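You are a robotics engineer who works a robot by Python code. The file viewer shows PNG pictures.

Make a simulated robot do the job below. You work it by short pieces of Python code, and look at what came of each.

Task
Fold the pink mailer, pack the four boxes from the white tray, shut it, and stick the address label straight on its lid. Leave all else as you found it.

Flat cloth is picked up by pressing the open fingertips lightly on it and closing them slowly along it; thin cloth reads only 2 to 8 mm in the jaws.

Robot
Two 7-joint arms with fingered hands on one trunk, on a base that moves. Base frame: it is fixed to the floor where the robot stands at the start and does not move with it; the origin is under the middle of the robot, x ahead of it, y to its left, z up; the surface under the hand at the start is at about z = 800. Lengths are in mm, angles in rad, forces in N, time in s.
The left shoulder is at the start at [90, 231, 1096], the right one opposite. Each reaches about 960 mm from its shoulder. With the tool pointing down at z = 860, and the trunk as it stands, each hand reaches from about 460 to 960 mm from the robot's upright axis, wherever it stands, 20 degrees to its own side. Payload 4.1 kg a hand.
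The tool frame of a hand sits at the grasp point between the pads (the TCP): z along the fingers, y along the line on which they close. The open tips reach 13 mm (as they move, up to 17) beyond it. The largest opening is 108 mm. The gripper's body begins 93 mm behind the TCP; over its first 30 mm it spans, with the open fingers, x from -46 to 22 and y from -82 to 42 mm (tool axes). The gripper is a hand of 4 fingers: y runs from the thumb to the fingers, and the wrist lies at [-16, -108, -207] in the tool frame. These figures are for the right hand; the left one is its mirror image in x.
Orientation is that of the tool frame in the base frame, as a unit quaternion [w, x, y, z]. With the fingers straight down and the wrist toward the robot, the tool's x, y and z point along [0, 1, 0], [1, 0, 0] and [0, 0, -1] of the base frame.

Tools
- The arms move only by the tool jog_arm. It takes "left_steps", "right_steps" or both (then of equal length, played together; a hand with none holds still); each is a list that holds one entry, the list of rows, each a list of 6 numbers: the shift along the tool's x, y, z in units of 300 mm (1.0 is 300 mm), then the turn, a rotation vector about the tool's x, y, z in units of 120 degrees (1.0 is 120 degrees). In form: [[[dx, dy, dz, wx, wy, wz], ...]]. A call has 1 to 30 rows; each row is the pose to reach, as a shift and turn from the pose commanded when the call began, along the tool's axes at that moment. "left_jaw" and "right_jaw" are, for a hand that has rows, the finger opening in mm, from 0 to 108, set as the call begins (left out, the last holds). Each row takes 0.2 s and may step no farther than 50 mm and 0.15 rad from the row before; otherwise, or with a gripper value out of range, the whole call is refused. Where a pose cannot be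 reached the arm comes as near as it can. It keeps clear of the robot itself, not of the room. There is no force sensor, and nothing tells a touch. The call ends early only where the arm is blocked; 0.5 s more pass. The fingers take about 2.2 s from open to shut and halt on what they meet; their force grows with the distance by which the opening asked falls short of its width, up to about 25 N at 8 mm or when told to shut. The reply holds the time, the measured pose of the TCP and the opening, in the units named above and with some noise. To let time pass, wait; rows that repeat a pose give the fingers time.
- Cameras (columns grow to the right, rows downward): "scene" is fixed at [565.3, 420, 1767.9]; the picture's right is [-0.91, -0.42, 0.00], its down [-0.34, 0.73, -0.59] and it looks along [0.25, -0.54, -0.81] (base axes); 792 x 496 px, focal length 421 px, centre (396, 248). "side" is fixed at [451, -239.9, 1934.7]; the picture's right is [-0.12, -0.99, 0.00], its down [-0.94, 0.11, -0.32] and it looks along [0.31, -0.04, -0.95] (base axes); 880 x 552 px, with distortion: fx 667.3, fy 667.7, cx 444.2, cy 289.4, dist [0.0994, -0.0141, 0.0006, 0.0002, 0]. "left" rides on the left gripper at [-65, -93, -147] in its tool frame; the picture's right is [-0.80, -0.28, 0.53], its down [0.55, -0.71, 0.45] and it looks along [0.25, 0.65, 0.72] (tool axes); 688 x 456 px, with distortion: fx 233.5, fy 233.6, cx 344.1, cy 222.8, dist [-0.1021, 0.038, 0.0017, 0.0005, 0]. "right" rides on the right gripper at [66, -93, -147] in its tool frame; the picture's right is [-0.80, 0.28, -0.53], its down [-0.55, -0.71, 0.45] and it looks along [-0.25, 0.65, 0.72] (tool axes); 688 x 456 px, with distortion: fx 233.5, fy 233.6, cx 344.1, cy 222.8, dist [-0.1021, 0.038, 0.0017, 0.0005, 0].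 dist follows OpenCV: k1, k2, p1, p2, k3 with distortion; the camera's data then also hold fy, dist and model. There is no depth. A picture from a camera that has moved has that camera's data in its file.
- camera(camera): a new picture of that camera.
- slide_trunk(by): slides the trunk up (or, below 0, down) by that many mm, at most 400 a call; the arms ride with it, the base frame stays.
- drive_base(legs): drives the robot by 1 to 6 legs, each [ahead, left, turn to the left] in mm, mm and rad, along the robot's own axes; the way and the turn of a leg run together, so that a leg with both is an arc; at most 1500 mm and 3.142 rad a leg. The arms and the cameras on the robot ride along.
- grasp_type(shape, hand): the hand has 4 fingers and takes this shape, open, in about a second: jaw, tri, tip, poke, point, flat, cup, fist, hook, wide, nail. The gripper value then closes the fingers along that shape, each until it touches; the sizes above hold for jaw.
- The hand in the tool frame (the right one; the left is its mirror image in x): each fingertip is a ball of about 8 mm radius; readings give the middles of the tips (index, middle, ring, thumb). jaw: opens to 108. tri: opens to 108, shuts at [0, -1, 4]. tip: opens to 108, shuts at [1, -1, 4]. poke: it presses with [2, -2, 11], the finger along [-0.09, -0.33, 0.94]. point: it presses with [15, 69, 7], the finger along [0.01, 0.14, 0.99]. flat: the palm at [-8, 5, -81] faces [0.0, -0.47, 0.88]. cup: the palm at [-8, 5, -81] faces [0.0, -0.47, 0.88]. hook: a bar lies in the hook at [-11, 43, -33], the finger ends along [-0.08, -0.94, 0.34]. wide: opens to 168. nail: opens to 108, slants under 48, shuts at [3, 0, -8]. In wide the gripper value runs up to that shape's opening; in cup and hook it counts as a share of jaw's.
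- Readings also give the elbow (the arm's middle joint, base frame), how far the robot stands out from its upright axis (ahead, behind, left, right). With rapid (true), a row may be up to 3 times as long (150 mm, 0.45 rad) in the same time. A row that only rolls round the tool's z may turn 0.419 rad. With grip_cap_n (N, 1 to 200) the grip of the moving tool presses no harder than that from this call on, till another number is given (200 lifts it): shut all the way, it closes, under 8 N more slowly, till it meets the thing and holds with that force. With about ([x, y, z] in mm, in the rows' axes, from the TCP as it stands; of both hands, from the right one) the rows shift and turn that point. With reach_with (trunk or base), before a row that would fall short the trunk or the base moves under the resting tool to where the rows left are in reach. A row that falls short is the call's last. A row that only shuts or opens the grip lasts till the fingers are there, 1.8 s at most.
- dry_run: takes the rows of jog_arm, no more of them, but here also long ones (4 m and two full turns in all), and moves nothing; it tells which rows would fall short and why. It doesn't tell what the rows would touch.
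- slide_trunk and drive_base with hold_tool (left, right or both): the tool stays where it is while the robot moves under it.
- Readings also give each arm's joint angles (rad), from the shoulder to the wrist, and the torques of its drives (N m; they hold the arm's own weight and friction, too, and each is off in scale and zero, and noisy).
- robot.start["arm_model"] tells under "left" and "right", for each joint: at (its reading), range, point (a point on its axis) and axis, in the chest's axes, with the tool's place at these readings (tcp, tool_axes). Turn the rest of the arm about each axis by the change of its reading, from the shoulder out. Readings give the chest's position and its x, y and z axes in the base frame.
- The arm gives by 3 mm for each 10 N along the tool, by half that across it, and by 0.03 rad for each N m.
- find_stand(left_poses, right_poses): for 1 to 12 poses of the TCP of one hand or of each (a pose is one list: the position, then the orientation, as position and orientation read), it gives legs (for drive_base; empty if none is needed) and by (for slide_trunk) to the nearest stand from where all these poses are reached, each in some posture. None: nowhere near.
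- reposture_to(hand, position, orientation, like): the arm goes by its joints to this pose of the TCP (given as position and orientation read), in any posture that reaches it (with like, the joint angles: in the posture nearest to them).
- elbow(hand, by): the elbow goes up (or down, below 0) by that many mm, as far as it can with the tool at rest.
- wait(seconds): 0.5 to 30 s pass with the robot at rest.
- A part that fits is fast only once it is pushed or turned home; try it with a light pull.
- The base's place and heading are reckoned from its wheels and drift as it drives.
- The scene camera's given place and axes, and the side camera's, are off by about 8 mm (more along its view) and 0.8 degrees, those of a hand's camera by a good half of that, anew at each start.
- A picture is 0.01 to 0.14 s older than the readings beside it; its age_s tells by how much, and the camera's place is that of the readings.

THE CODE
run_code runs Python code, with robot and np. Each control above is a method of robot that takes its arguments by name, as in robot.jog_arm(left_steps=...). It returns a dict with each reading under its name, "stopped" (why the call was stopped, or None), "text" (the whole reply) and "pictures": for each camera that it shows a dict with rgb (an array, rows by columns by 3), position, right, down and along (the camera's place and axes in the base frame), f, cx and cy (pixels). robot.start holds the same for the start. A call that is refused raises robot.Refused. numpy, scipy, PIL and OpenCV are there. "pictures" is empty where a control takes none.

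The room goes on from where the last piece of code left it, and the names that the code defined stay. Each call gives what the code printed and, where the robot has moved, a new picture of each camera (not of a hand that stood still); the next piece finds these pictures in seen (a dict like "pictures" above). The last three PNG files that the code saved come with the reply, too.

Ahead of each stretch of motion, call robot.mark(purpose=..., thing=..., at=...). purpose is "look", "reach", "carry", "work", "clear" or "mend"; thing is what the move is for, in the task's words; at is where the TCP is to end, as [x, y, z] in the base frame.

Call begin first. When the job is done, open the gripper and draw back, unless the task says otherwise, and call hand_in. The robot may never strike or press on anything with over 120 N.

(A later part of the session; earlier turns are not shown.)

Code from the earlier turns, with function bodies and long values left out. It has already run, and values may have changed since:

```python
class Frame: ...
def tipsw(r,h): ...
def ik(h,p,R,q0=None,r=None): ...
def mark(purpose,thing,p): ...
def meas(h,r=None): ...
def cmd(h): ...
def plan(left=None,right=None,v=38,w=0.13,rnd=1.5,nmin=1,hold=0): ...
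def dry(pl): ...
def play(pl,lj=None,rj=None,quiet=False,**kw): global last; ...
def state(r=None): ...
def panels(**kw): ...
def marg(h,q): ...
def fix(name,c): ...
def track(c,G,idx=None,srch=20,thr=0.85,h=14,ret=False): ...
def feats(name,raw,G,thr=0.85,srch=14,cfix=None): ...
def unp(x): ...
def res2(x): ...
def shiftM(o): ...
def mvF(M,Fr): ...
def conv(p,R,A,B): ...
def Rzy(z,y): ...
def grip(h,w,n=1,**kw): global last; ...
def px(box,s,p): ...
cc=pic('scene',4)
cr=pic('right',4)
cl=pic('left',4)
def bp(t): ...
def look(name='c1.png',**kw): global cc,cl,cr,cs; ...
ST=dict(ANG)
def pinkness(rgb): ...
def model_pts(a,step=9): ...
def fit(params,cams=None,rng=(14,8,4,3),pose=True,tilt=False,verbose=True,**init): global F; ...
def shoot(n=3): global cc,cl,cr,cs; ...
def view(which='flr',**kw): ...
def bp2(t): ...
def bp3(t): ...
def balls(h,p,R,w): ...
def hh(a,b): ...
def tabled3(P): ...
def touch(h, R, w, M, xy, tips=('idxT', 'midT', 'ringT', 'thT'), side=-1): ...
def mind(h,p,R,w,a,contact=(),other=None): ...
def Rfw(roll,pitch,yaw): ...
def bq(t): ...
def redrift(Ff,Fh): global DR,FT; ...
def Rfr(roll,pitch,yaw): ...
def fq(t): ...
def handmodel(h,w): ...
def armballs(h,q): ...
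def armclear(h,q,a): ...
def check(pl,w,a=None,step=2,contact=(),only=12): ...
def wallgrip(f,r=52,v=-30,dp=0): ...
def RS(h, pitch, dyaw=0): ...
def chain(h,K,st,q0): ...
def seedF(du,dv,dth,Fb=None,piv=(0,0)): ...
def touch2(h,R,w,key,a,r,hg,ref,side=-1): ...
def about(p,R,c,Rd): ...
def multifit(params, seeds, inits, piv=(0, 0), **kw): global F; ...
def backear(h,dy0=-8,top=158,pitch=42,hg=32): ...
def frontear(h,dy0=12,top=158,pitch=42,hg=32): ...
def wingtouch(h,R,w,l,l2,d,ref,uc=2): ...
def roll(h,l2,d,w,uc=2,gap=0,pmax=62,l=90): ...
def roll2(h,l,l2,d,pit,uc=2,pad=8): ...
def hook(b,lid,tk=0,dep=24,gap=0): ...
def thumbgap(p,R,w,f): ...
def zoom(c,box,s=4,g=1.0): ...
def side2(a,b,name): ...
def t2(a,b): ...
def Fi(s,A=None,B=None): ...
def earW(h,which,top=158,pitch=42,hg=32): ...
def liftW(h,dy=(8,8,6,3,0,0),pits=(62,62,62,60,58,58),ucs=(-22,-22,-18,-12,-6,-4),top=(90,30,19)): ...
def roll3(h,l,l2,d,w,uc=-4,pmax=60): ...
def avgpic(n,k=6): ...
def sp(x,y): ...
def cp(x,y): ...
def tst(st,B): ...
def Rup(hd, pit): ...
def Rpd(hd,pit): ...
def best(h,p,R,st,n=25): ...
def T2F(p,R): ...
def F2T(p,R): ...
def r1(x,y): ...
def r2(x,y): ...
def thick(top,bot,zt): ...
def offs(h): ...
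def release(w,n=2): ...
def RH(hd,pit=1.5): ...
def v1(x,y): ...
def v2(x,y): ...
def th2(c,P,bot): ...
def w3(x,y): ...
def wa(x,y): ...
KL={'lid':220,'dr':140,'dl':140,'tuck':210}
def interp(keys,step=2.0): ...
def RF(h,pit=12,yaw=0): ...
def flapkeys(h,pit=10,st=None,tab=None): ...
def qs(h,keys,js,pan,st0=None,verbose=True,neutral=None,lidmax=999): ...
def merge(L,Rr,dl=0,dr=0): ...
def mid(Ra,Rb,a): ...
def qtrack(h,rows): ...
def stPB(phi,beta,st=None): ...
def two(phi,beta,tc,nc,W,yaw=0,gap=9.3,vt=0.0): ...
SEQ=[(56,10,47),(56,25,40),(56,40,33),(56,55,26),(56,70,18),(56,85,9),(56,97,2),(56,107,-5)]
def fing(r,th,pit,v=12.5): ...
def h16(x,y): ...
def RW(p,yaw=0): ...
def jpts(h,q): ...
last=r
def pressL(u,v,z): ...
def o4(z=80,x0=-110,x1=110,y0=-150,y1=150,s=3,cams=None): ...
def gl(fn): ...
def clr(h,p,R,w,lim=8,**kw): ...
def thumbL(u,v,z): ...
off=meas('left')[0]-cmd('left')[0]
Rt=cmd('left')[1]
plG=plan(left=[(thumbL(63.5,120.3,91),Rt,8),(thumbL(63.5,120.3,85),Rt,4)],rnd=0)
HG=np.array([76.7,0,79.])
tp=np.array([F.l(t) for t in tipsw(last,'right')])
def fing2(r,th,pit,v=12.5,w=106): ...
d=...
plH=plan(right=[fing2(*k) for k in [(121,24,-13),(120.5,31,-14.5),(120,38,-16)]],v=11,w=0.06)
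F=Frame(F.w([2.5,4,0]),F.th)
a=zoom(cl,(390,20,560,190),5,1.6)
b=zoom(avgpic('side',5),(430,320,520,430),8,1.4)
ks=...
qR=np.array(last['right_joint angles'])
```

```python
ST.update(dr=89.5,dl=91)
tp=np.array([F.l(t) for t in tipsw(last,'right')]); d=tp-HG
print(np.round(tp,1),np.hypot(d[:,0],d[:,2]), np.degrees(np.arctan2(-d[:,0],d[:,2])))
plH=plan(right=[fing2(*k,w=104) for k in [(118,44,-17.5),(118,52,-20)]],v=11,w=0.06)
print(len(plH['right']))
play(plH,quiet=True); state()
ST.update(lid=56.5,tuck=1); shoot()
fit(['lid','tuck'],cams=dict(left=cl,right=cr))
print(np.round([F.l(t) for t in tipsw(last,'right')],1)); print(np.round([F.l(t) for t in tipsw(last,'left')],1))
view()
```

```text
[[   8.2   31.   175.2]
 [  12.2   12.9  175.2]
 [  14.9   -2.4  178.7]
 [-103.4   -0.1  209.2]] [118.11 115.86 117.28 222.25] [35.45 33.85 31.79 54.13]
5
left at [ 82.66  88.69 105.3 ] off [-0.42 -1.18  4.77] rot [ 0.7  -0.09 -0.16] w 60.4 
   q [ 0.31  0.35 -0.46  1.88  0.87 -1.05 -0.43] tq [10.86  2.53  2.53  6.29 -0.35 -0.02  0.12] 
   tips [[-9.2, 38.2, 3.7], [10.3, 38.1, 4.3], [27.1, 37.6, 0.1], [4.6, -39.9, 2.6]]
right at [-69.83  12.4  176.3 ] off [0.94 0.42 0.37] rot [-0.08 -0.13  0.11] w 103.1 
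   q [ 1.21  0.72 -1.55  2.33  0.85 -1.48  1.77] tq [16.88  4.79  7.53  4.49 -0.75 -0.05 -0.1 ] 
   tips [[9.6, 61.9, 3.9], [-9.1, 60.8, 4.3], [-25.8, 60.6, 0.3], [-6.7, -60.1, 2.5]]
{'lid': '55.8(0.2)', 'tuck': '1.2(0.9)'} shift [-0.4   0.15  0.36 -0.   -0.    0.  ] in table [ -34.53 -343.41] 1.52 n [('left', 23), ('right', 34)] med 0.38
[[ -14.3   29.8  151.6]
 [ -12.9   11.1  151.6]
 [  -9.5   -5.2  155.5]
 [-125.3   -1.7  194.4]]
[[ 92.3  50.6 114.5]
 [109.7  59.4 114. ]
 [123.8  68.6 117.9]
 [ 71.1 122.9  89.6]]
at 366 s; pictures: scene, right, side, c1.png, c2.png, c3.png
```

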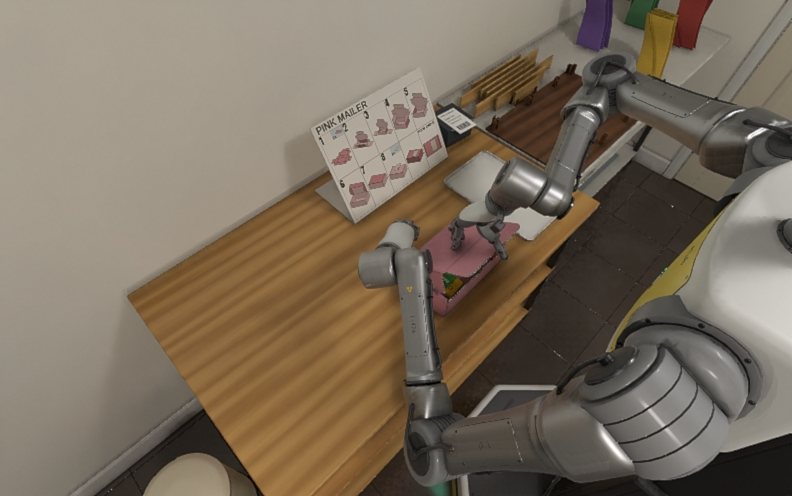

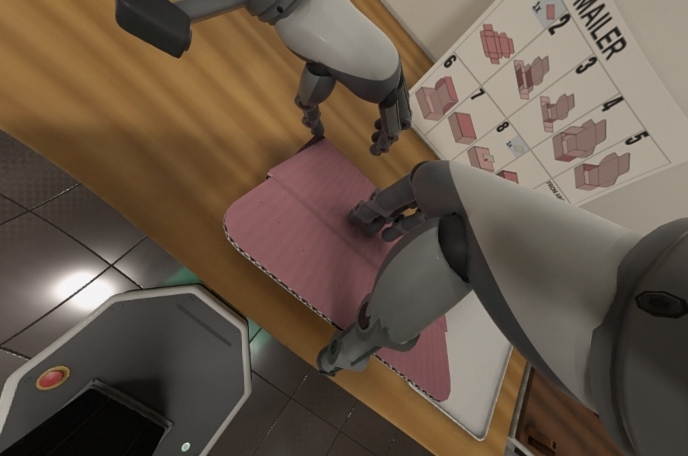

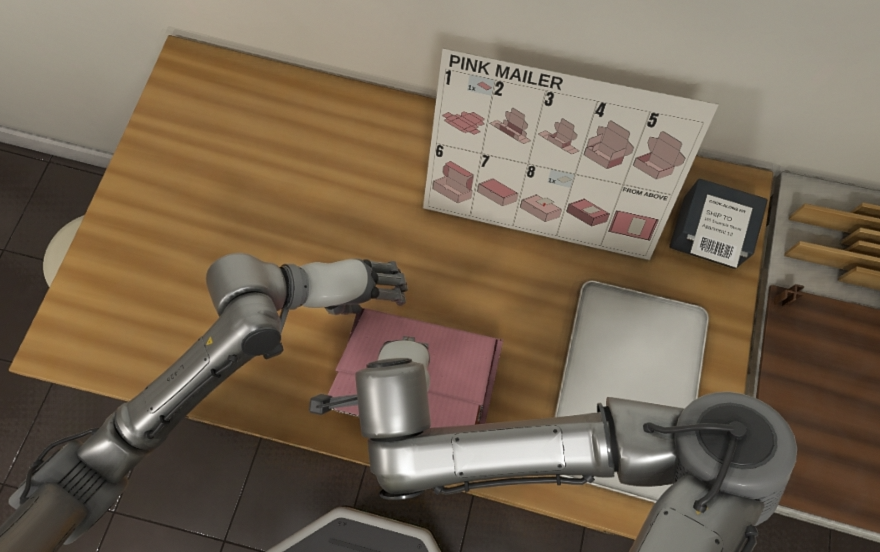

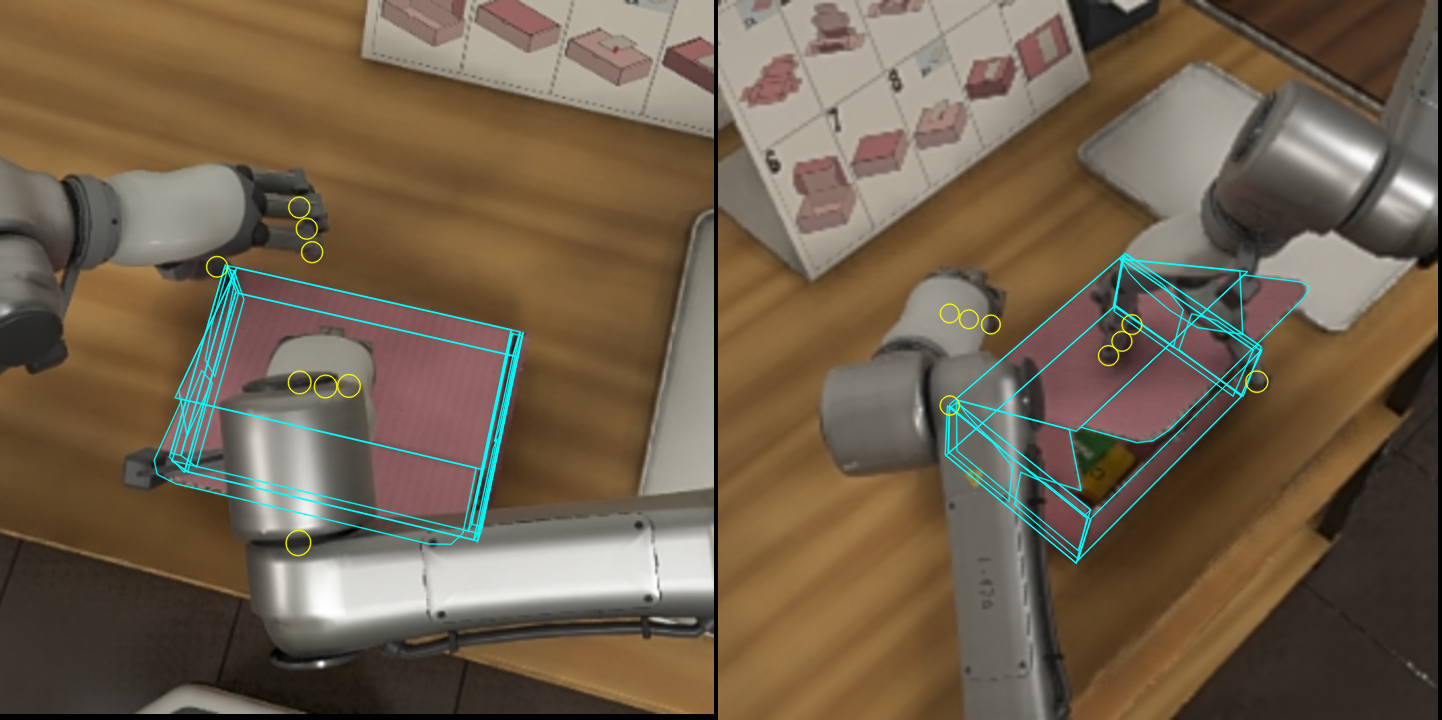

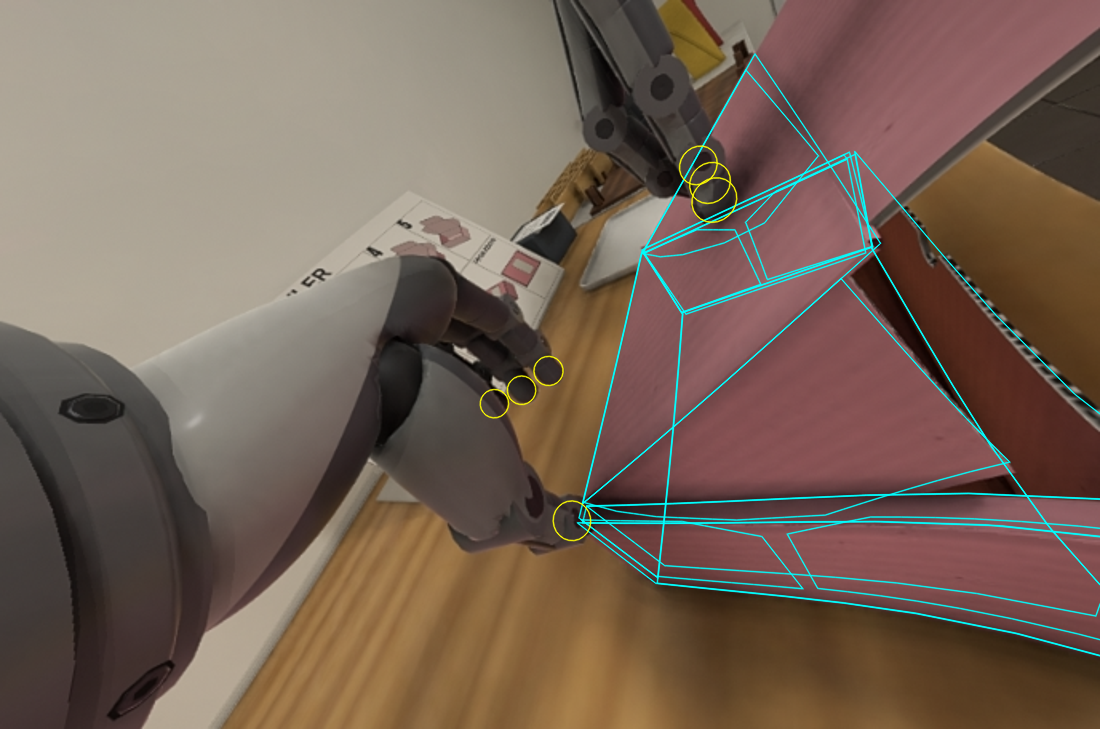

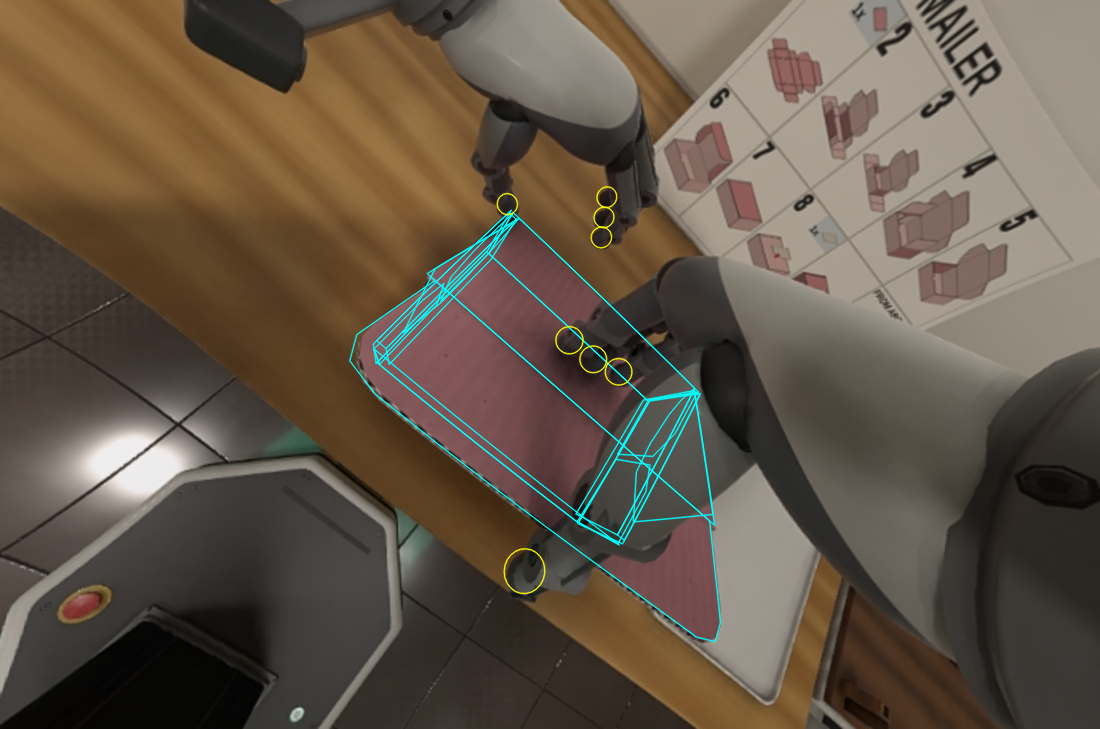

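```python
print(KL)
WW=103.5
def key(ph,be,ps,dt=0,dn=0,W=WW,gap=9.3):
    return two(ph,be,73+8.9*np.sin(np.radians(ps))+dt,8.9*np.cos(np.radians(ps))+dn,W,8,gap)[:2]
SEQ2=[(56,0,51)]+SEQ
K2=[key(56,0,51,dt=5.5,dn=1)]+[key(*s) for s in SEQ2]+[two(ph,be,tc,9,WW,8)[:2] for ph,be,tc in [(59,107,65),(63,106,56),(67,104,48)]]
for p,R in K2:
    th_=p+R@np.array([-6.7,-60.1,2.5]); fi=p+R@np.array([9,60.5,4]); d=fi-HG
    print(np.round(p,1),round(float(np.degrees(np.arcsin(R[2,1]))),1),'thumb',np.round(th_,1),'r',round(float(np.hypot(d[0],d[2]))))
p0,R0=cmd('right')
keys=[(p0,R0,WW)]+[(p,R,WW) for p,R in K2]
out=qs('right',keys,['lid','tuck'],['lid','tuck'],st0=dict(ST),neutral=dict(lid=0,tuck=0))
```

```text
{'lid': 220, 'dr': 140, 'dl': 140, 'tuck': 210}
[-63.9  12.7 187.9] -31.0 thumb [-115.2   -1.3  216.7] r 119
[-59.7  12.7 184.5] -30.5 thumb [-111.3   -1.3  212.8] r 113
[-63.8  13.1 179.4] -23.8 thumb [-118.4   -1.3  201.3] r 114
[-67.6  13.5 170. ] -14.2 thumb [-125.    -1.3  182.3] r 114
[-68.   13.7 159.7] -5.0 thumb [-126.5   -1.3  162.4] r 112
[-64.6  13.7 148.6] 3.0 thumb [-123.    -1.3  142.9] r 107
[-57.2  13.5 137.4] 9.2 thumb [-114.6   -1.3  125.3] r 99
[-45.4  13.4 126.1] 12.5 thumb [-102.    -1.3  110.6] r 85
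[-33.1  13.4 117.6] 13.0 thumb [-89.6  -1.3 101.6] r 71
[-21.1  13.5 110.9] 11.5 thumb [-78.   -1.3  96.4] r 56
[-19.7  13.5 108.1] 9.7 thumb [-77.   -1.3  95.4] r 52
[-19.6  13.5 105.3] 8.5 thumb [-77.2  -1.3  93.9] r 49
[-20.8  13.6 102.5] 8.0 thumb [-78.5  -1.3  91.7] r 48
Traceback (most recent call last):
  File "code228", line 12, in <module>
    out=qs('right',keys,['lid','tuck'],['lid','tuck'],st0=dict(ST),neutral=dict(lid=0,tuck=0))
  File "code175", line 2, in qs
    st=dict(ST if st0 is None else st0); x=np.array([st[j] for j in js],float); x0=x.copy() if neutral is None else np.array(neutral,float); k=np.array([KL[j] for j in js])*0.029*np.pi/180
                                                                                                                    ~~~~~~~~^^^^^^^^^^^^^^^
TypeError: float() argument must be a string or a real number, not 'dict'
at 366 s; pictures: none, as the robot has not moved
```

```python
out=qs('right',keys,['lid','tuck'],['lid','tuck'],st0=dict(ST),neutral=[0,0])
plT=plan(right=K2,v=10,w=0.07,rnd=0.5)
print(len(plT['right']))
qtrack('right',plT['right'])
```

```text
[-64.  13. 188.] 104 {'lid': 56, 'tuck': -1} [('lid', 'idxT', 0.3), ('tuck', 'thT', -0.9)]
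[-60.  13. 184.] 104 {'lid': 56, 'tuck': 4} [('lid', 'idxT', 0.1), ('tuck', 'thT', 0.1)]
[-64.  13. 179.] 104 {'lid': 56, 'tuck': 14} [('lid', 'idxT', -0.1), ('tuck', 'thT', 0.2)]
[-68.  14. 170.] 104 {'lid': 60, 'tuck': 19} [('lid', 'idxT', -7.5), ('tuck', 'thT', 0.2)]
[-68.  14. 160.] 104 {'lid': 65, 'tuck': 20} [('lid', 'idxT', -17.6), ('tuck', 'thT', 0.2)]
[-65.  14. 149.] 104 {'lid': 70, 'tuck': 20} [('lid', 'idxT', -26.2), ('tuck', 'thT', 0.3)]
[-57.  14. 137.] 104 {'lid': 76, 'tuck': 21} [('lid', 'idxT', -32.8), ('tuck', 'thT', 0.3)]
[-45.  13. 126.] 104 {'lid': 81, 'tuck': 20} [('lid', 'thT', -18.4), ('tuck', 'thT', 0.3)]
[-33.  13. 118.] 104 {'lid': 86, 'tuck': 16} [('lid', 'thT', -6.2), ('tuck', 'thT', 0.4)]
[-21.  13. 111.] 104 {'lid': 89, 'tuck': 10} [('lid', 'thT', 0.0), ('tuck', 'thT', 0.4)]
[-20.  14. 108.] 104 {'lid': 89, 'tuck': 9} [('lid', 'thT', 0.1), ('tuck', 'thT', 0.3)]
[-20.  14. 105.] 104 {'lid': 90, 'tuck': 8} [('lid', 'thT', 0.1), ('tuck', 'thT', 0.3)]
[-21.  14. 103.] 104 {'lid': 90, 'tuck': 8} [('lid', 'thT', -0.1), ('tuck', 'thT', 0.4)]
20
right 0 [ 1.28  0.73 -1.59  2.3   0.94 -1.39  1.76] 0.31
right 3 [ 1.34  0.72 -1.59  2.22  1.13 -1.32  1.67] 0.39
right 6 [ 1.23  0.72 -1.61  2.33  0.79 -1.44  1.79] 0.28
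right 9 [ 1.04  0.69 -1.59  2.37  0.43 -1.59  1.79] 0.24
right 12 [ 0.36  0.4  -1.11  2.27 -0.16 -1.69  1.08] 0.32
right 15 [ 0.06  0.18 -0.88  2.16 -0.42 -1.4   0.71] 0.45
right 18 [ 0.14  0.21 -0.87  2.08 -0.33 -1.41  0.77] 0.53
right 19 [ 0.16  0.22 -0.88  2.07 -0.29 -1.44  0.78] 0.54
at 366 s; pictures: none, as the robot has not moved
```

```python
def key(ph,be,ps,dt=0,dn=0,W=WW,gap=9.3,rr=9.9):
    return two(ph,be,73+rr*np.sin(np.radians(ps))+dt,rr*np.cos(np.radians(ps))+dn,W,8,gap)[:2]
SEQ3=[(56,0,65),(56,10,62),(56,25,57),(56,40,52),(56,55,45),(56,70,36),(56,85,24),(56,97,12),(56,107,0)]
for dt in (0,-2,2,4):
    K3=[key(56,0,65,dt=4,dn=0)]+[key(*s,dt=dt) for s in SEQ3]+[two(ph,be,tc,9.9,WW,8)[:2] for ph,be,tc in [(59,107,65),(63,106,56),(67,104,48)]]
    print('dt',dt)
    out=qs('right',[(p0,R0,WW)]+[(p,R,WW) for p,R in K3],['lid','tuck'],['lid','tuck'],st0=dict(ST),neutral=[0,0])
```

```text
dt 0
[-65.  13. 187.] 104 {'lid': 56, 'tuck': 1} [('lid', 'idxT', 0.3), ('tuck', 'thT', -1.4)]
[-62.  13. 185.] 104 {'lid': 56, 'tuck': 4} [('lid', 'idxT', 0.1), ('tuck', 'thT', 0.1)]
[-66.  13. 180.] 104 {'lid': 56, 'tuck': 13} [('lid', 'idxT', 0.0), ('tuck', 'thT', 0.3)]
[-70.  14. 170.] 104 {'lid': 59, 'tuck': 22} [('lid', 'idxT', -5.7), ('tuck', 'thT', 0.3)]
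[-71.  14. 160.] 104 {'lid': 65, 'tuck': 22} [('lid', 'idxT', -17.2), ('tuck', 'thT', 0.2)]
[-67.  14. 149.] 104 {'lid': 70, 'tuck': 23} [('lid', 'idxT', -27.0), ('tuck', 'thT', 0.3)]
[-60.  13. 137.] 104 {'lid': 76, 'tuck': 23} [('lid', 'idxT', -34.0), ('tuck', 'thT', 0.3)]
[-48.  13. 126.] 104 {'lid': 81, 'tuck': 22} [('lid', 'thT', -19.9), ('tuck', 'thT', 0.3)]
[-35.  13. 118.] 104 {'lid': 86, 'tuck': 17} [('lid', 'thT', -7.2), ('tuck', 'thT', 0.4)]
[-22.  13. 111.] 104 {'lid': 89, 'tuck': 10} [('lid', 'thT', -0.3), ('tuck', 'thT', 0.4)]
[-21.  14. 109.] 104 {'lid': 89, 'tuck': 9} [('lid', 'thT', 0.0), ('tuck', 'thT', 0.3)]
[-21.  14. 106.] 104 {'lid': 90, 'tuck': 9} [('lid', 'thT', 0.0), ('tuck', 'thT', 0.4)]
[-22.  14. 103.] 104 {'lid': 90, 'tuck': 8} [('lid', 'thT', -0.3), ('tuck', 'thT', 0.4)]
dt -2
[-65.  13. 187.] 104 {'lid': 56, 'tuck': 1} [('lid', 'idxT', 0.3), ('tuck', 'thT', -1.4)]
[-60.  13. 184.] 104 {'lid': 56, 'tuck': 5} [('lid', 'idxT', 0.1), ('tuck', 'thT', 0.1)]
[-64.  13. 179.] 104 {'lid': 56, 'tuck': 14} [('lid', 'idxT', 0.0), ('tuck', 'thT', 0.2)]
[-68.  14. 169.] 104 {'lid': 60, 'tuck': 19} [('lid', 'idxT', -8.0), ('tuck', 'thT', 0.2)]
[-69.  14. 159.] 104 {'lid': 66, 'tuck': 20} [('lid', 'idxT', -18.1), ('tuck', 'thT', 0.2)]
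[-65.  14. 148.] 104 {'lid': 71, 'tuck': 21} [('lid', 'idxT', -27.3), ('tuck', 'thT', 0.2)]
[-58.  14. 137.] 104 {'lid': 76, 'tuck': 21} [('lid', 'idxT', -33.5), ('tuck', 'thT', 0.3)]
[-46.  13. 126.] 104 {'lid': 81, 'tuck': 20} [('lid', 'thT', -18.9), ('tuck', 'thT', 0.3)]
[-34.  13. 118.] 104 {'lid': 85, 'tuck': 17} [('lid', 'thT', -6.7), ('tuck', 'thT', 0.4)]
[-22.  13. 112.] 104 {'lid': 88, 'tuck': 10} [('lid', 'thT', -0.2), ('tuck', 'thT', 0.4)]
[-21.  14. 109.] 104 {'lid': 89, 'tuck': 9} [('lid', 'thT', 0.0), ('tuck', 'thT', 0.4)]
[-21.  14. 106.] 104 {'lid': 90, 'tuck': 9} [('lid', 'thT', 0.0), ('tuck', 'thT', 0.4)]
[-22.  14. 103.] 104 {'lid': 90, 'tuck': 8} [('lid', 'thT', -0.3), ('tuck', 'thT', 0.4)]
dt 2
[-65.  13. 187.] 104 {'lid': 56, 'tuck': 1} [('lid', 'idxT', 0.3), ('tuck', 'thT', -1.4)]
[-63.  13. 186.] 104 {'lid': 56, 'tuck': 1} [('lid', 'idxT', 0.2), ('tuck', 'thT', 0.2)]
[-68.  13. 181.] 104 {'lid': 56, 'tuck': 11} [('lid', 'idxT', 0.1), ('tuck', 'thT', 0.4)]
[-72.  14. 171.] 104 {'lid': 56, 'tuck': 8} [('lid', 'idxT', 0.3), ('tuck', 'th3', -0.2)]
[-73.  14. 160.] 104 {'lid': 56, 'tuck': 4} [('lid', 'idxT', 0.3), ('tuck', 'th2', -0.1)]
[-69.  14. 149.] 104 {'lid': 56, 'tuck': -2} [('lid', 'idxT', 0.4), ('tuck', 'th1', 0.2)]
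[-62.  13. 137.] 104 {'lid': 56, 'tuck': -13} [('lid', 'idxT', 0.5), ('tuck', 'th1', 0.5)]
[-50.  13. 126.] 104 {'lid': 64, 'tuck': -40} [('lid', 'idxT', -12.7), ('tuck', 'th1', 2.0)]
[-36.  13. 117.] 104 {'lid': 70, 'tuck': -62} [('lid', 'idxT', -18.2), ('tuck', 'palm', 1.7)]
[-23.  13. 111.] 104 {'lid': 73, 'tuck': -79} [('lid', 'th2', -5.6), ('tuck', 'palm', 1.7)]
[-21.  14. 109.] 104 {'lid': 72, 'tuck': -85} [('lid', 'th2', -2.3), ('tuck', 'palm', 1.5)]
[-21.  14. 106.] 104 {'lid': 73, 'tuck': -87} [('lid', 'th2', -1.3), ('tuck', 'th1', 1.5)]
[-22.  14. 103.] 104 {'lid': 74, 'tuck': -89} [('lid', 'th2', -1.6), ('tuck', 'th1', 1.5)]
dt 4
[-65.  13. 187.] 104 {'lid': 56, 'tuck': 1} [('lid', 'idxT', 0.3), ('tuck', 'thT', -1.4)]
[-65.  13. 187.] 104 {'lid': 56, 'tuck': 1} [('lid', 'idxT', 0.3), ('tuck', 'thT', -1.4)]
[-70.  13. 182.] 104 {'lid': 56, 'tuck': 1} [('lid', 'idxT', 0.3), ('tuck', 'th3', -2.8)]
[-74.  14. 172.] 104 {'lid': 56, 'tuck': 1} [('lid', 'idxT', 0.3), ('tuck', 'th2', -3.7)]
[-75.  14. 161.] 104 {'lid': 56, 'tuck': 1} [('lid', 'idxT', 0.3), ('tuck', 'th2', -4.0)]
[-71.  14. 149.] 104 {'lid': 56, 'tuck': 1} [('lid', 'idxT', 0.3), ('tuck', 'th1', -1.3)]
[-64.  13. 137.] 104 {'lid': 56, 'tuck': -9} [('lid', 'idxT', 0.6), ('tuck', 'th1', 0.3)]
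[-51.  13. 126.] 104 {'lid': 64, 'tuck': -35} [('lid', 'idxT', -12.1), ('tuck', 'palm', 2.1)]
[-38.  13. 117.] 104 {'lid': 71, 'tuck': -60} [('lid', 'idxT', -19.1), ('tuck', 'th1', 1.7)]
[-24.  13. 110.] 104 {'lid': 73, 'tuck': -77} [('lid', 'th2', -6.4), ('tuck', 'th1', 1.6)]
[-21.  14. 109.] 104 {'lid': 72, 'tuck': -85} [('lid', 'th2', -2.3), ('tuck', 'th1', 1.5)]
[-21.  14. 106.] 104 {'lid': 73, 'tuck': -87} [('lid', 'th2', -1.3), ('tuck', 'th1', 1.5)]
[-22.  14. 103.] 104 {'lid': 74, 'tuck': -89} [('lid', 'th2', -1.6), ('tuck', 'palm', 1.5)]
at 366 s; pictures: none, as the robot has not moved
```

```python
pL,RL=cmd('left'); Rs=RS('left',8)
keysL=[(pL+np.array([2,0,13]),RL,10),(np.array([108,66,108.]),mid(RL,Rs,0.4),20),(np.array([116,36,70.]),mid(RL,Rs,0.9),20),(np.array([107,25,46.]),Rs,15),(np.array([98.5,25,45.]),Rs,6)]
Lp=plan(left=keysL,v=20,w=0.09,rnd=1.0)
Rq=plan(right=[key(56,0,65,dt=2.5,dn=0.5)],v=5,w=0.045)
plI=merge(Lp['left'],Rq['right'],0,len(Lp['left'])-len(Rq['right']))
print(len(plI['left']),len(Rq['right']))
check(plI,{'left':30,'right':WW},only=7,step=1)
for p,R in Rq['right']:
    th_=p+R@np.array([-6.7,-60.1,2.5]); fi=p+R@np.array([9,60.5,4]); d=fi-HG
    print(np.round(th_,1),round(float(np.hypot(d[0],d[2])),1),round(float(np.degrees(np.arctan2(-d[0],d[2]))),1))
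p,R=cmd('right'); fi=p+R@np.array([9,60.5,4]); d=fi-HG; print(round(float(np.hypot(d[0],d[2])),1),round(float(np.degrees(np.arctan2(-d[0],d[2]))),1))
rr_=dry(plI)
```

```text
11 6
l 0 [ 85.  89. 105.] (0.7, 'thT-lid') 
r 0 [-70.  12. 176.] (-2.6, 'idxT-lid') 
r 1 [-70.  12. 176.] (-2.6, 'idxT-lid') 
r 2 [-70.  12. 176.] (-2.6, 'idxT-lid') 
r 3 [-70.  12. 176.] (-2.6, 'idxT-lid') 
r 4 [-70.  12. 176.] (-2.6, 'idxT-lid') 
r 5 [-70.  12. 177.] (-2.4, 'idxT-lid') 
r 6 [-68.  12. 179.] (-1.9, 'idxT-lid') 
r 7 [-67.  13. 181.] (-1.4, 'idxT-lid') 
r 8 [-66.  13. 184.] (-1.0, 'idxT-lid') 
l 9 [101.  25.  45.] (5.1, 'idx2-b') 
r 9 [-64.  13. 186.] (-0.5, 'idxT-lid') 
l 10 [98. 25. 45.] (2.2, 'idx2-b') 
r 10 [-64.  13. 187.] (-0.4, 'idxT-lid') 
[-125.5   -1.9  195.7] 118.0 52.0
[-123.4   -1.8  199.9] 117.8 51.8
[-121.1   -1.7  204.5] 117.7 51.6
[-118.7   -1.5  209. ] 117.7 51.4
[-116.4   -1.3  213.1] 117.8 51.2
[-115.5   -1.3  214.6] 117.9 51.1
118.1 52.1
rows 11 every row is in reach
left fingertips at the last pose, as now bent (base frame): [[763.0, -252.0, 846.0], [781.0, -259.0, 846.0], [797.0, -264.0, 850.0], [801.0, -184.0, 837.0]]
right fingertips at the last pose, as now bent (base frame): [[681.0, -177.0, 952.0], [676.0, -197.0, 953.0], [675.0, -214.0, 956.0], [575.0, -174.0, 1015.0]]
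at 366 s; pictures: scene, side
```

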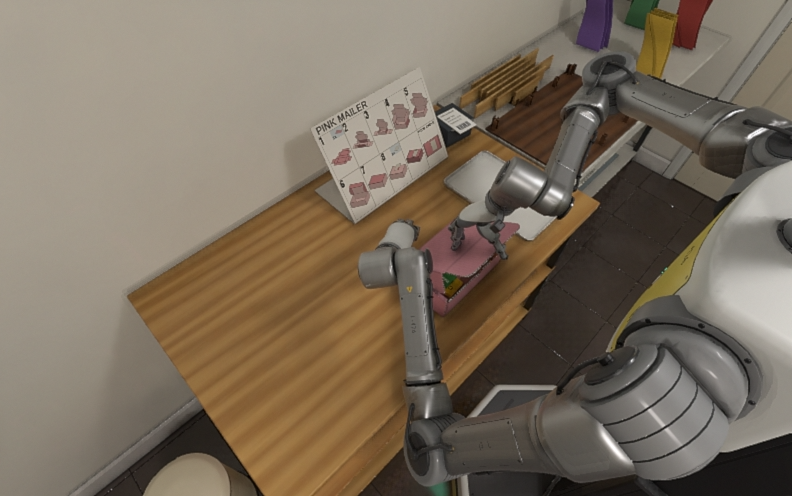

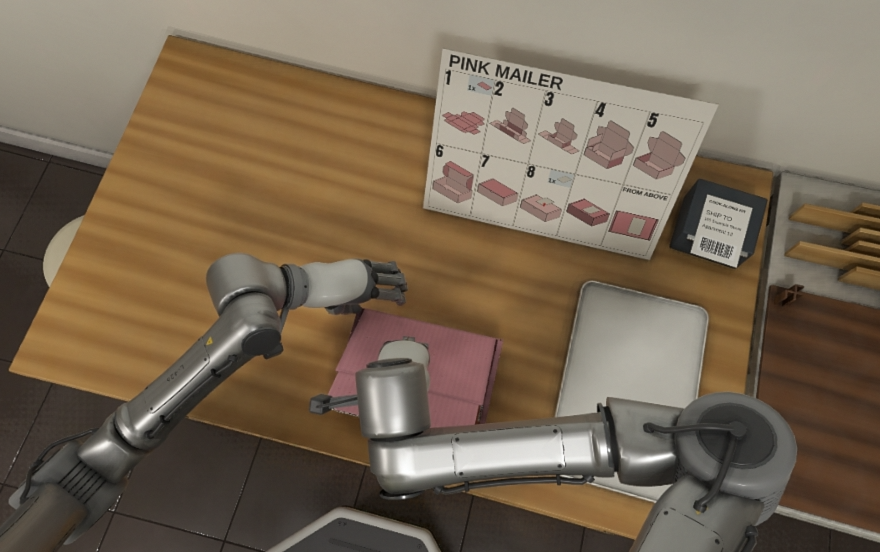

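```python
keysL=[(pL+np.array([3,2,15]),RL,16),(np.array([108,66,108.]),mid(RL,Rs,0.4),22),(np.array([116,36,70.]),mid(RL,Rs,0.9),22),(np.array([107,25,46.]),Rs,15),(np.array([98.5,25,45.]),Rs,6)]
Lp=plan(left=keysL,v=22,w=0.09,rnd=0.6)
plI=merge(Lp['left'],Rq['right'],0,len(Lp['left'])-len(Rq['right']))
mark('reach','pink mailer',np.array([98.5,25,45.]))
play(plI,lj=4,quiet=True); state()
shoot()
fit(['lid','tuck'])
print(np.round([F.l(t) for t in tipsw(last,'right')],1)); print(np.round([F.l(t) for t in tipsw(last,'left')],1))
view()
```

```text
left at [97.25 23.94 44.  ] off [-1.25 -1.06 -1.  ] rot [ 0.14 -0.28 -0.02] w 14.7 
   q [ 0.63  0.29 -0.66  1.45  1.17 -1.18 -0.83] tq [19.64  1.52  5.76  9.28 -0.15  0.51  0.25] 
   tips [[-8.3, 10.5, 3.4], [9.9, 10.1, 3.0], [27.2, 10.6, -0.5], [1.7, -24.3, 2.5]]
right at [-62.58  13.02 188.4 ] off [1.12 0.24 1.69] rot [ 0.19 -0.23 -0.02] w 103.7 
   q [ 1.26  0.71 -1.48  2.24  1.13 -1.43  1.65] tq [18.46  4.66  8.54  3.88 -1.02  0.2  -0.05] 
   tips [[9.0, 61.8, 4.2], [-9.9, 61.1, 4.8], [-25.8, 60.6, 0.3], [-6.7, -60.1, 2.5]]
{'lid': '54.2(0.3)', 'tuck': '-3.1(0.9)'} shift [-4.31 -0.39  0.6  -0.   -0.    0.  ] in table [ -38.84 -343.91] 2.12 n [('side', 25), ('scene', 79), ('left', 9), ('right', 37)] med 0.68
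[[  -8.1   29.7  154.1]
 [  -6.6   10.8  153.9]
 [  -2.8   -4.7  158. ]
 [-110.2    0.4  216. ]]
[[ 93.4  12.5  42. ]
 [111.6  12.8  42.5]
 [128.9  12.6  46.1]
 [103.8  47.   38.2]]
at 369 s; pictures: scene, right, left, side, c1.png, c2.png, c3.png
```

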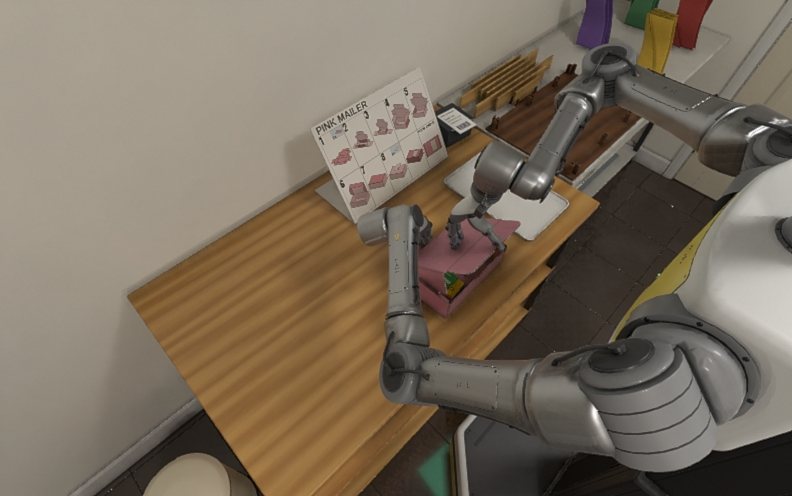

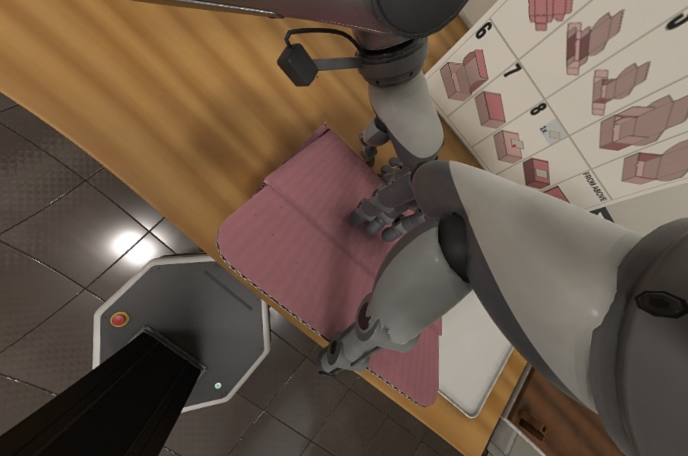

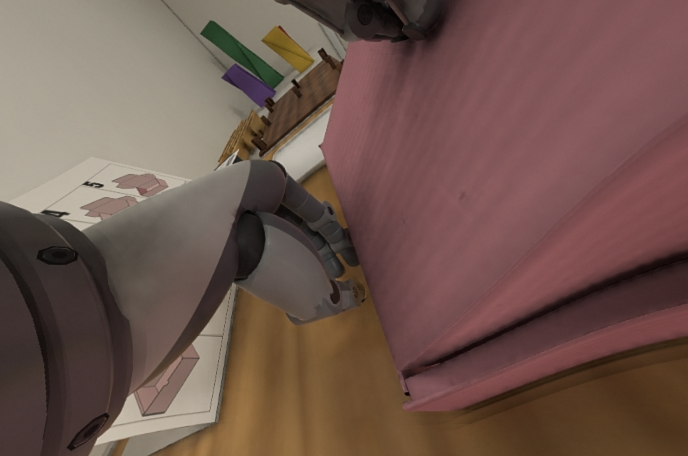

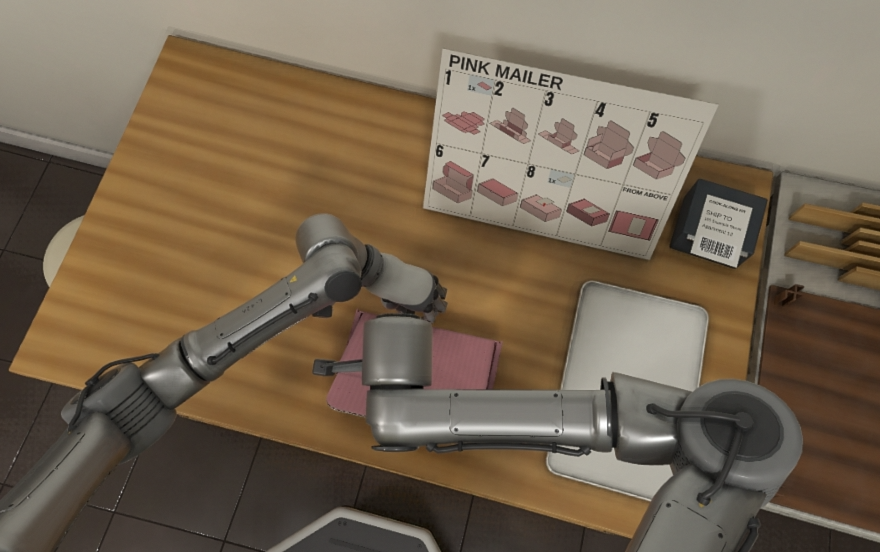

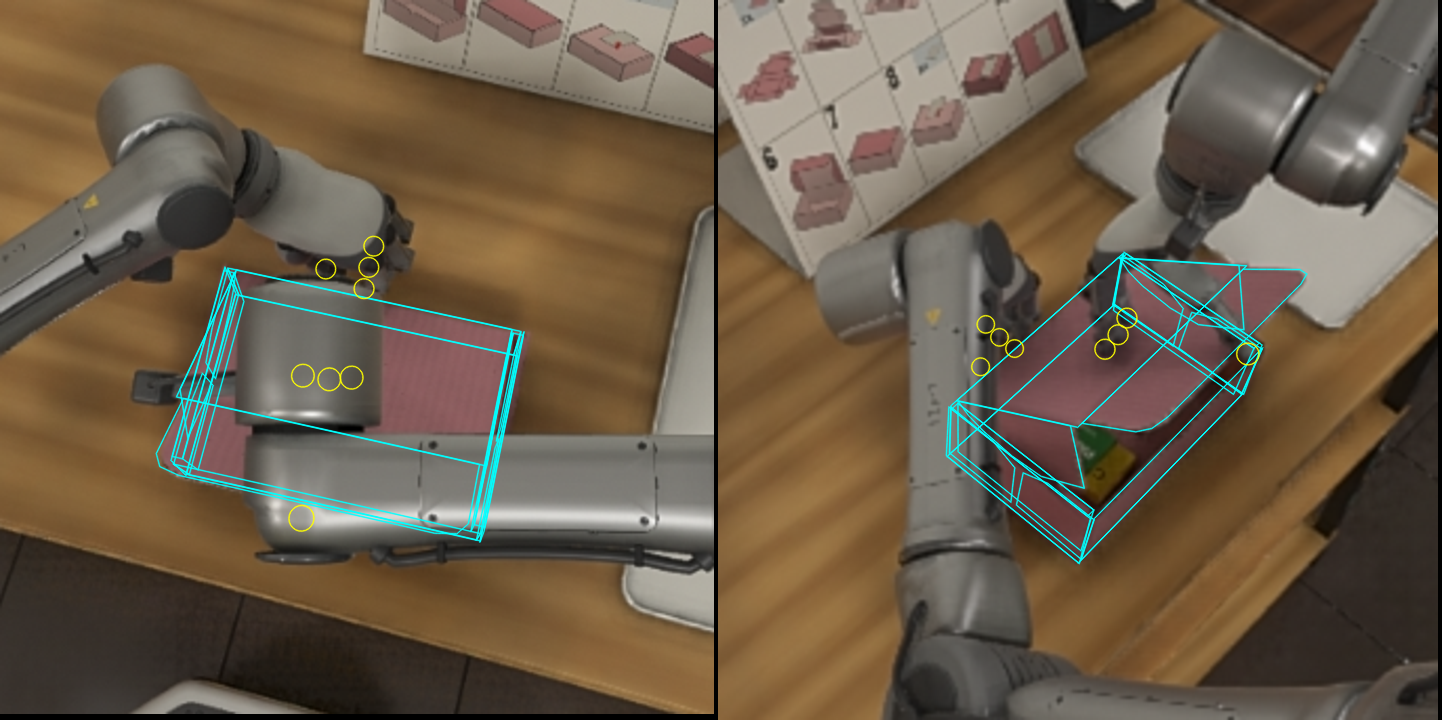

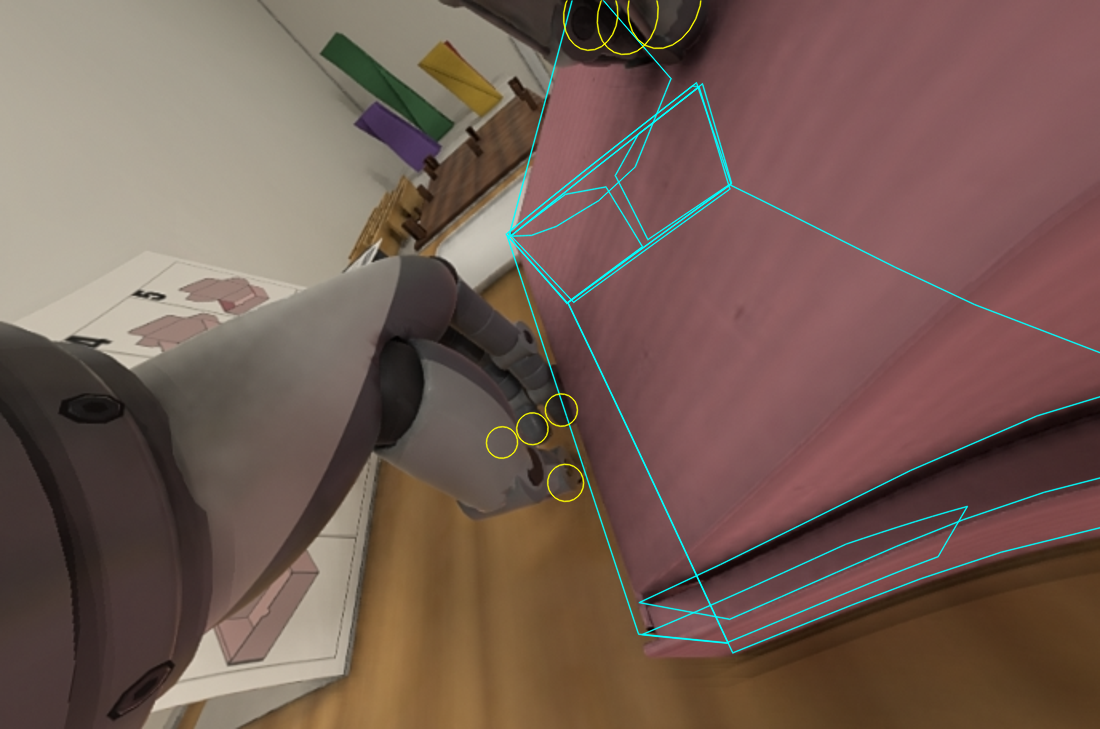

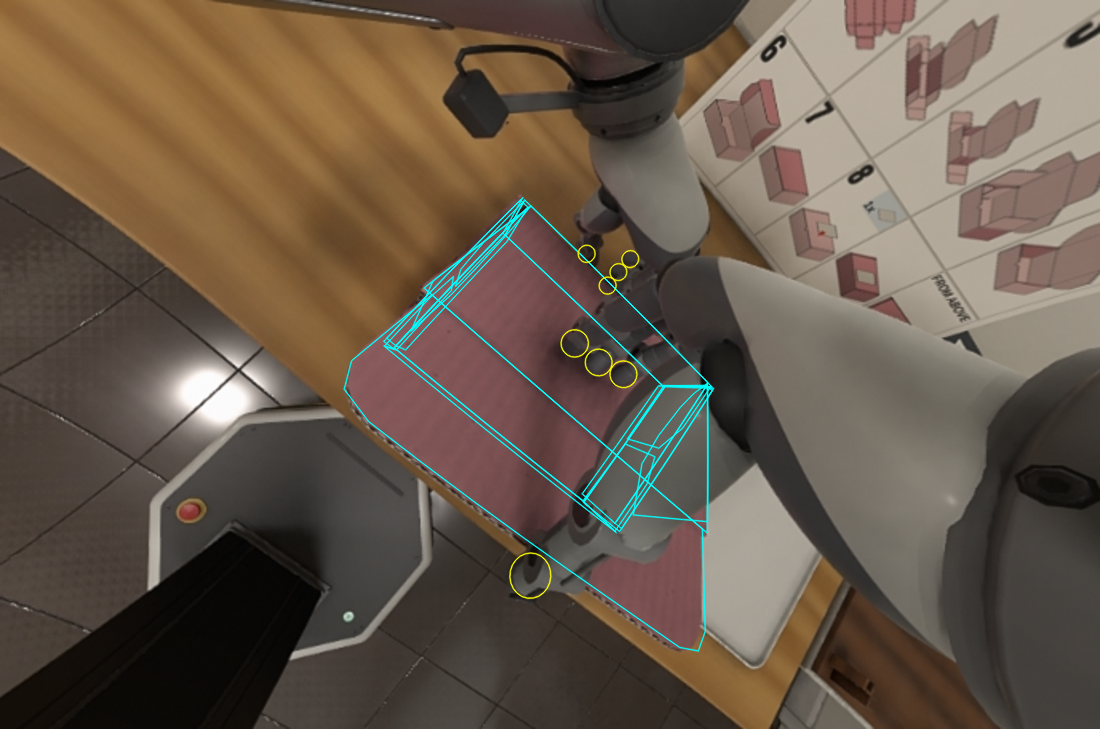

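```python
cr=avgpic('right',6) if False else cr
fit(['lid','tuck'],cams=dict(right=cr,scene=cc,left=cl))
print(np.round([F.l(t) for t in tipsw(last,'right')],1))
P=panels(**ST); M,poly=P['tuck']; print(np.round([(M@np.r_[p[0],p[1],0,1])[:3] for p in poly],1))
a=zoom(cr,(280,290,400,400),8,1.5); b=zoom(avgpic('scene',6),(460,205,530,275),12,1.5); side2(a,b,'z1.png')
view()
```

```text
{'lid': '53.6(0.3)', 'tuck': '-1.3(1.0)'} shift [-0.29  1.14  0.01 -0.    0.    0.  ] in table [ -39.17 -342.78] 2.13 n [('right', 36), ('scene', 80), ('left', 9)] med 0.53
[[  -7.8   28.5  154.1]
 [  -6.3    9.7  153.9]
 [  -2.5   -5.9  158. ]
 [-109.9   -0.7  216. ]]
[[ -43.3 -105.   169. ]
 [ -89.  -105.   204.8]
 [ -97.6  -99.   211.6]
 [-100.8  -85.   214. ]
 [-100.8   85.   214. ]
 [ -97.6   99.   211.6]
 [ -89.   105.   204.8]
 [ -43.3  105.   169. ]]
at 369 s; pictures: c1.png, c2.png, c3.png
```

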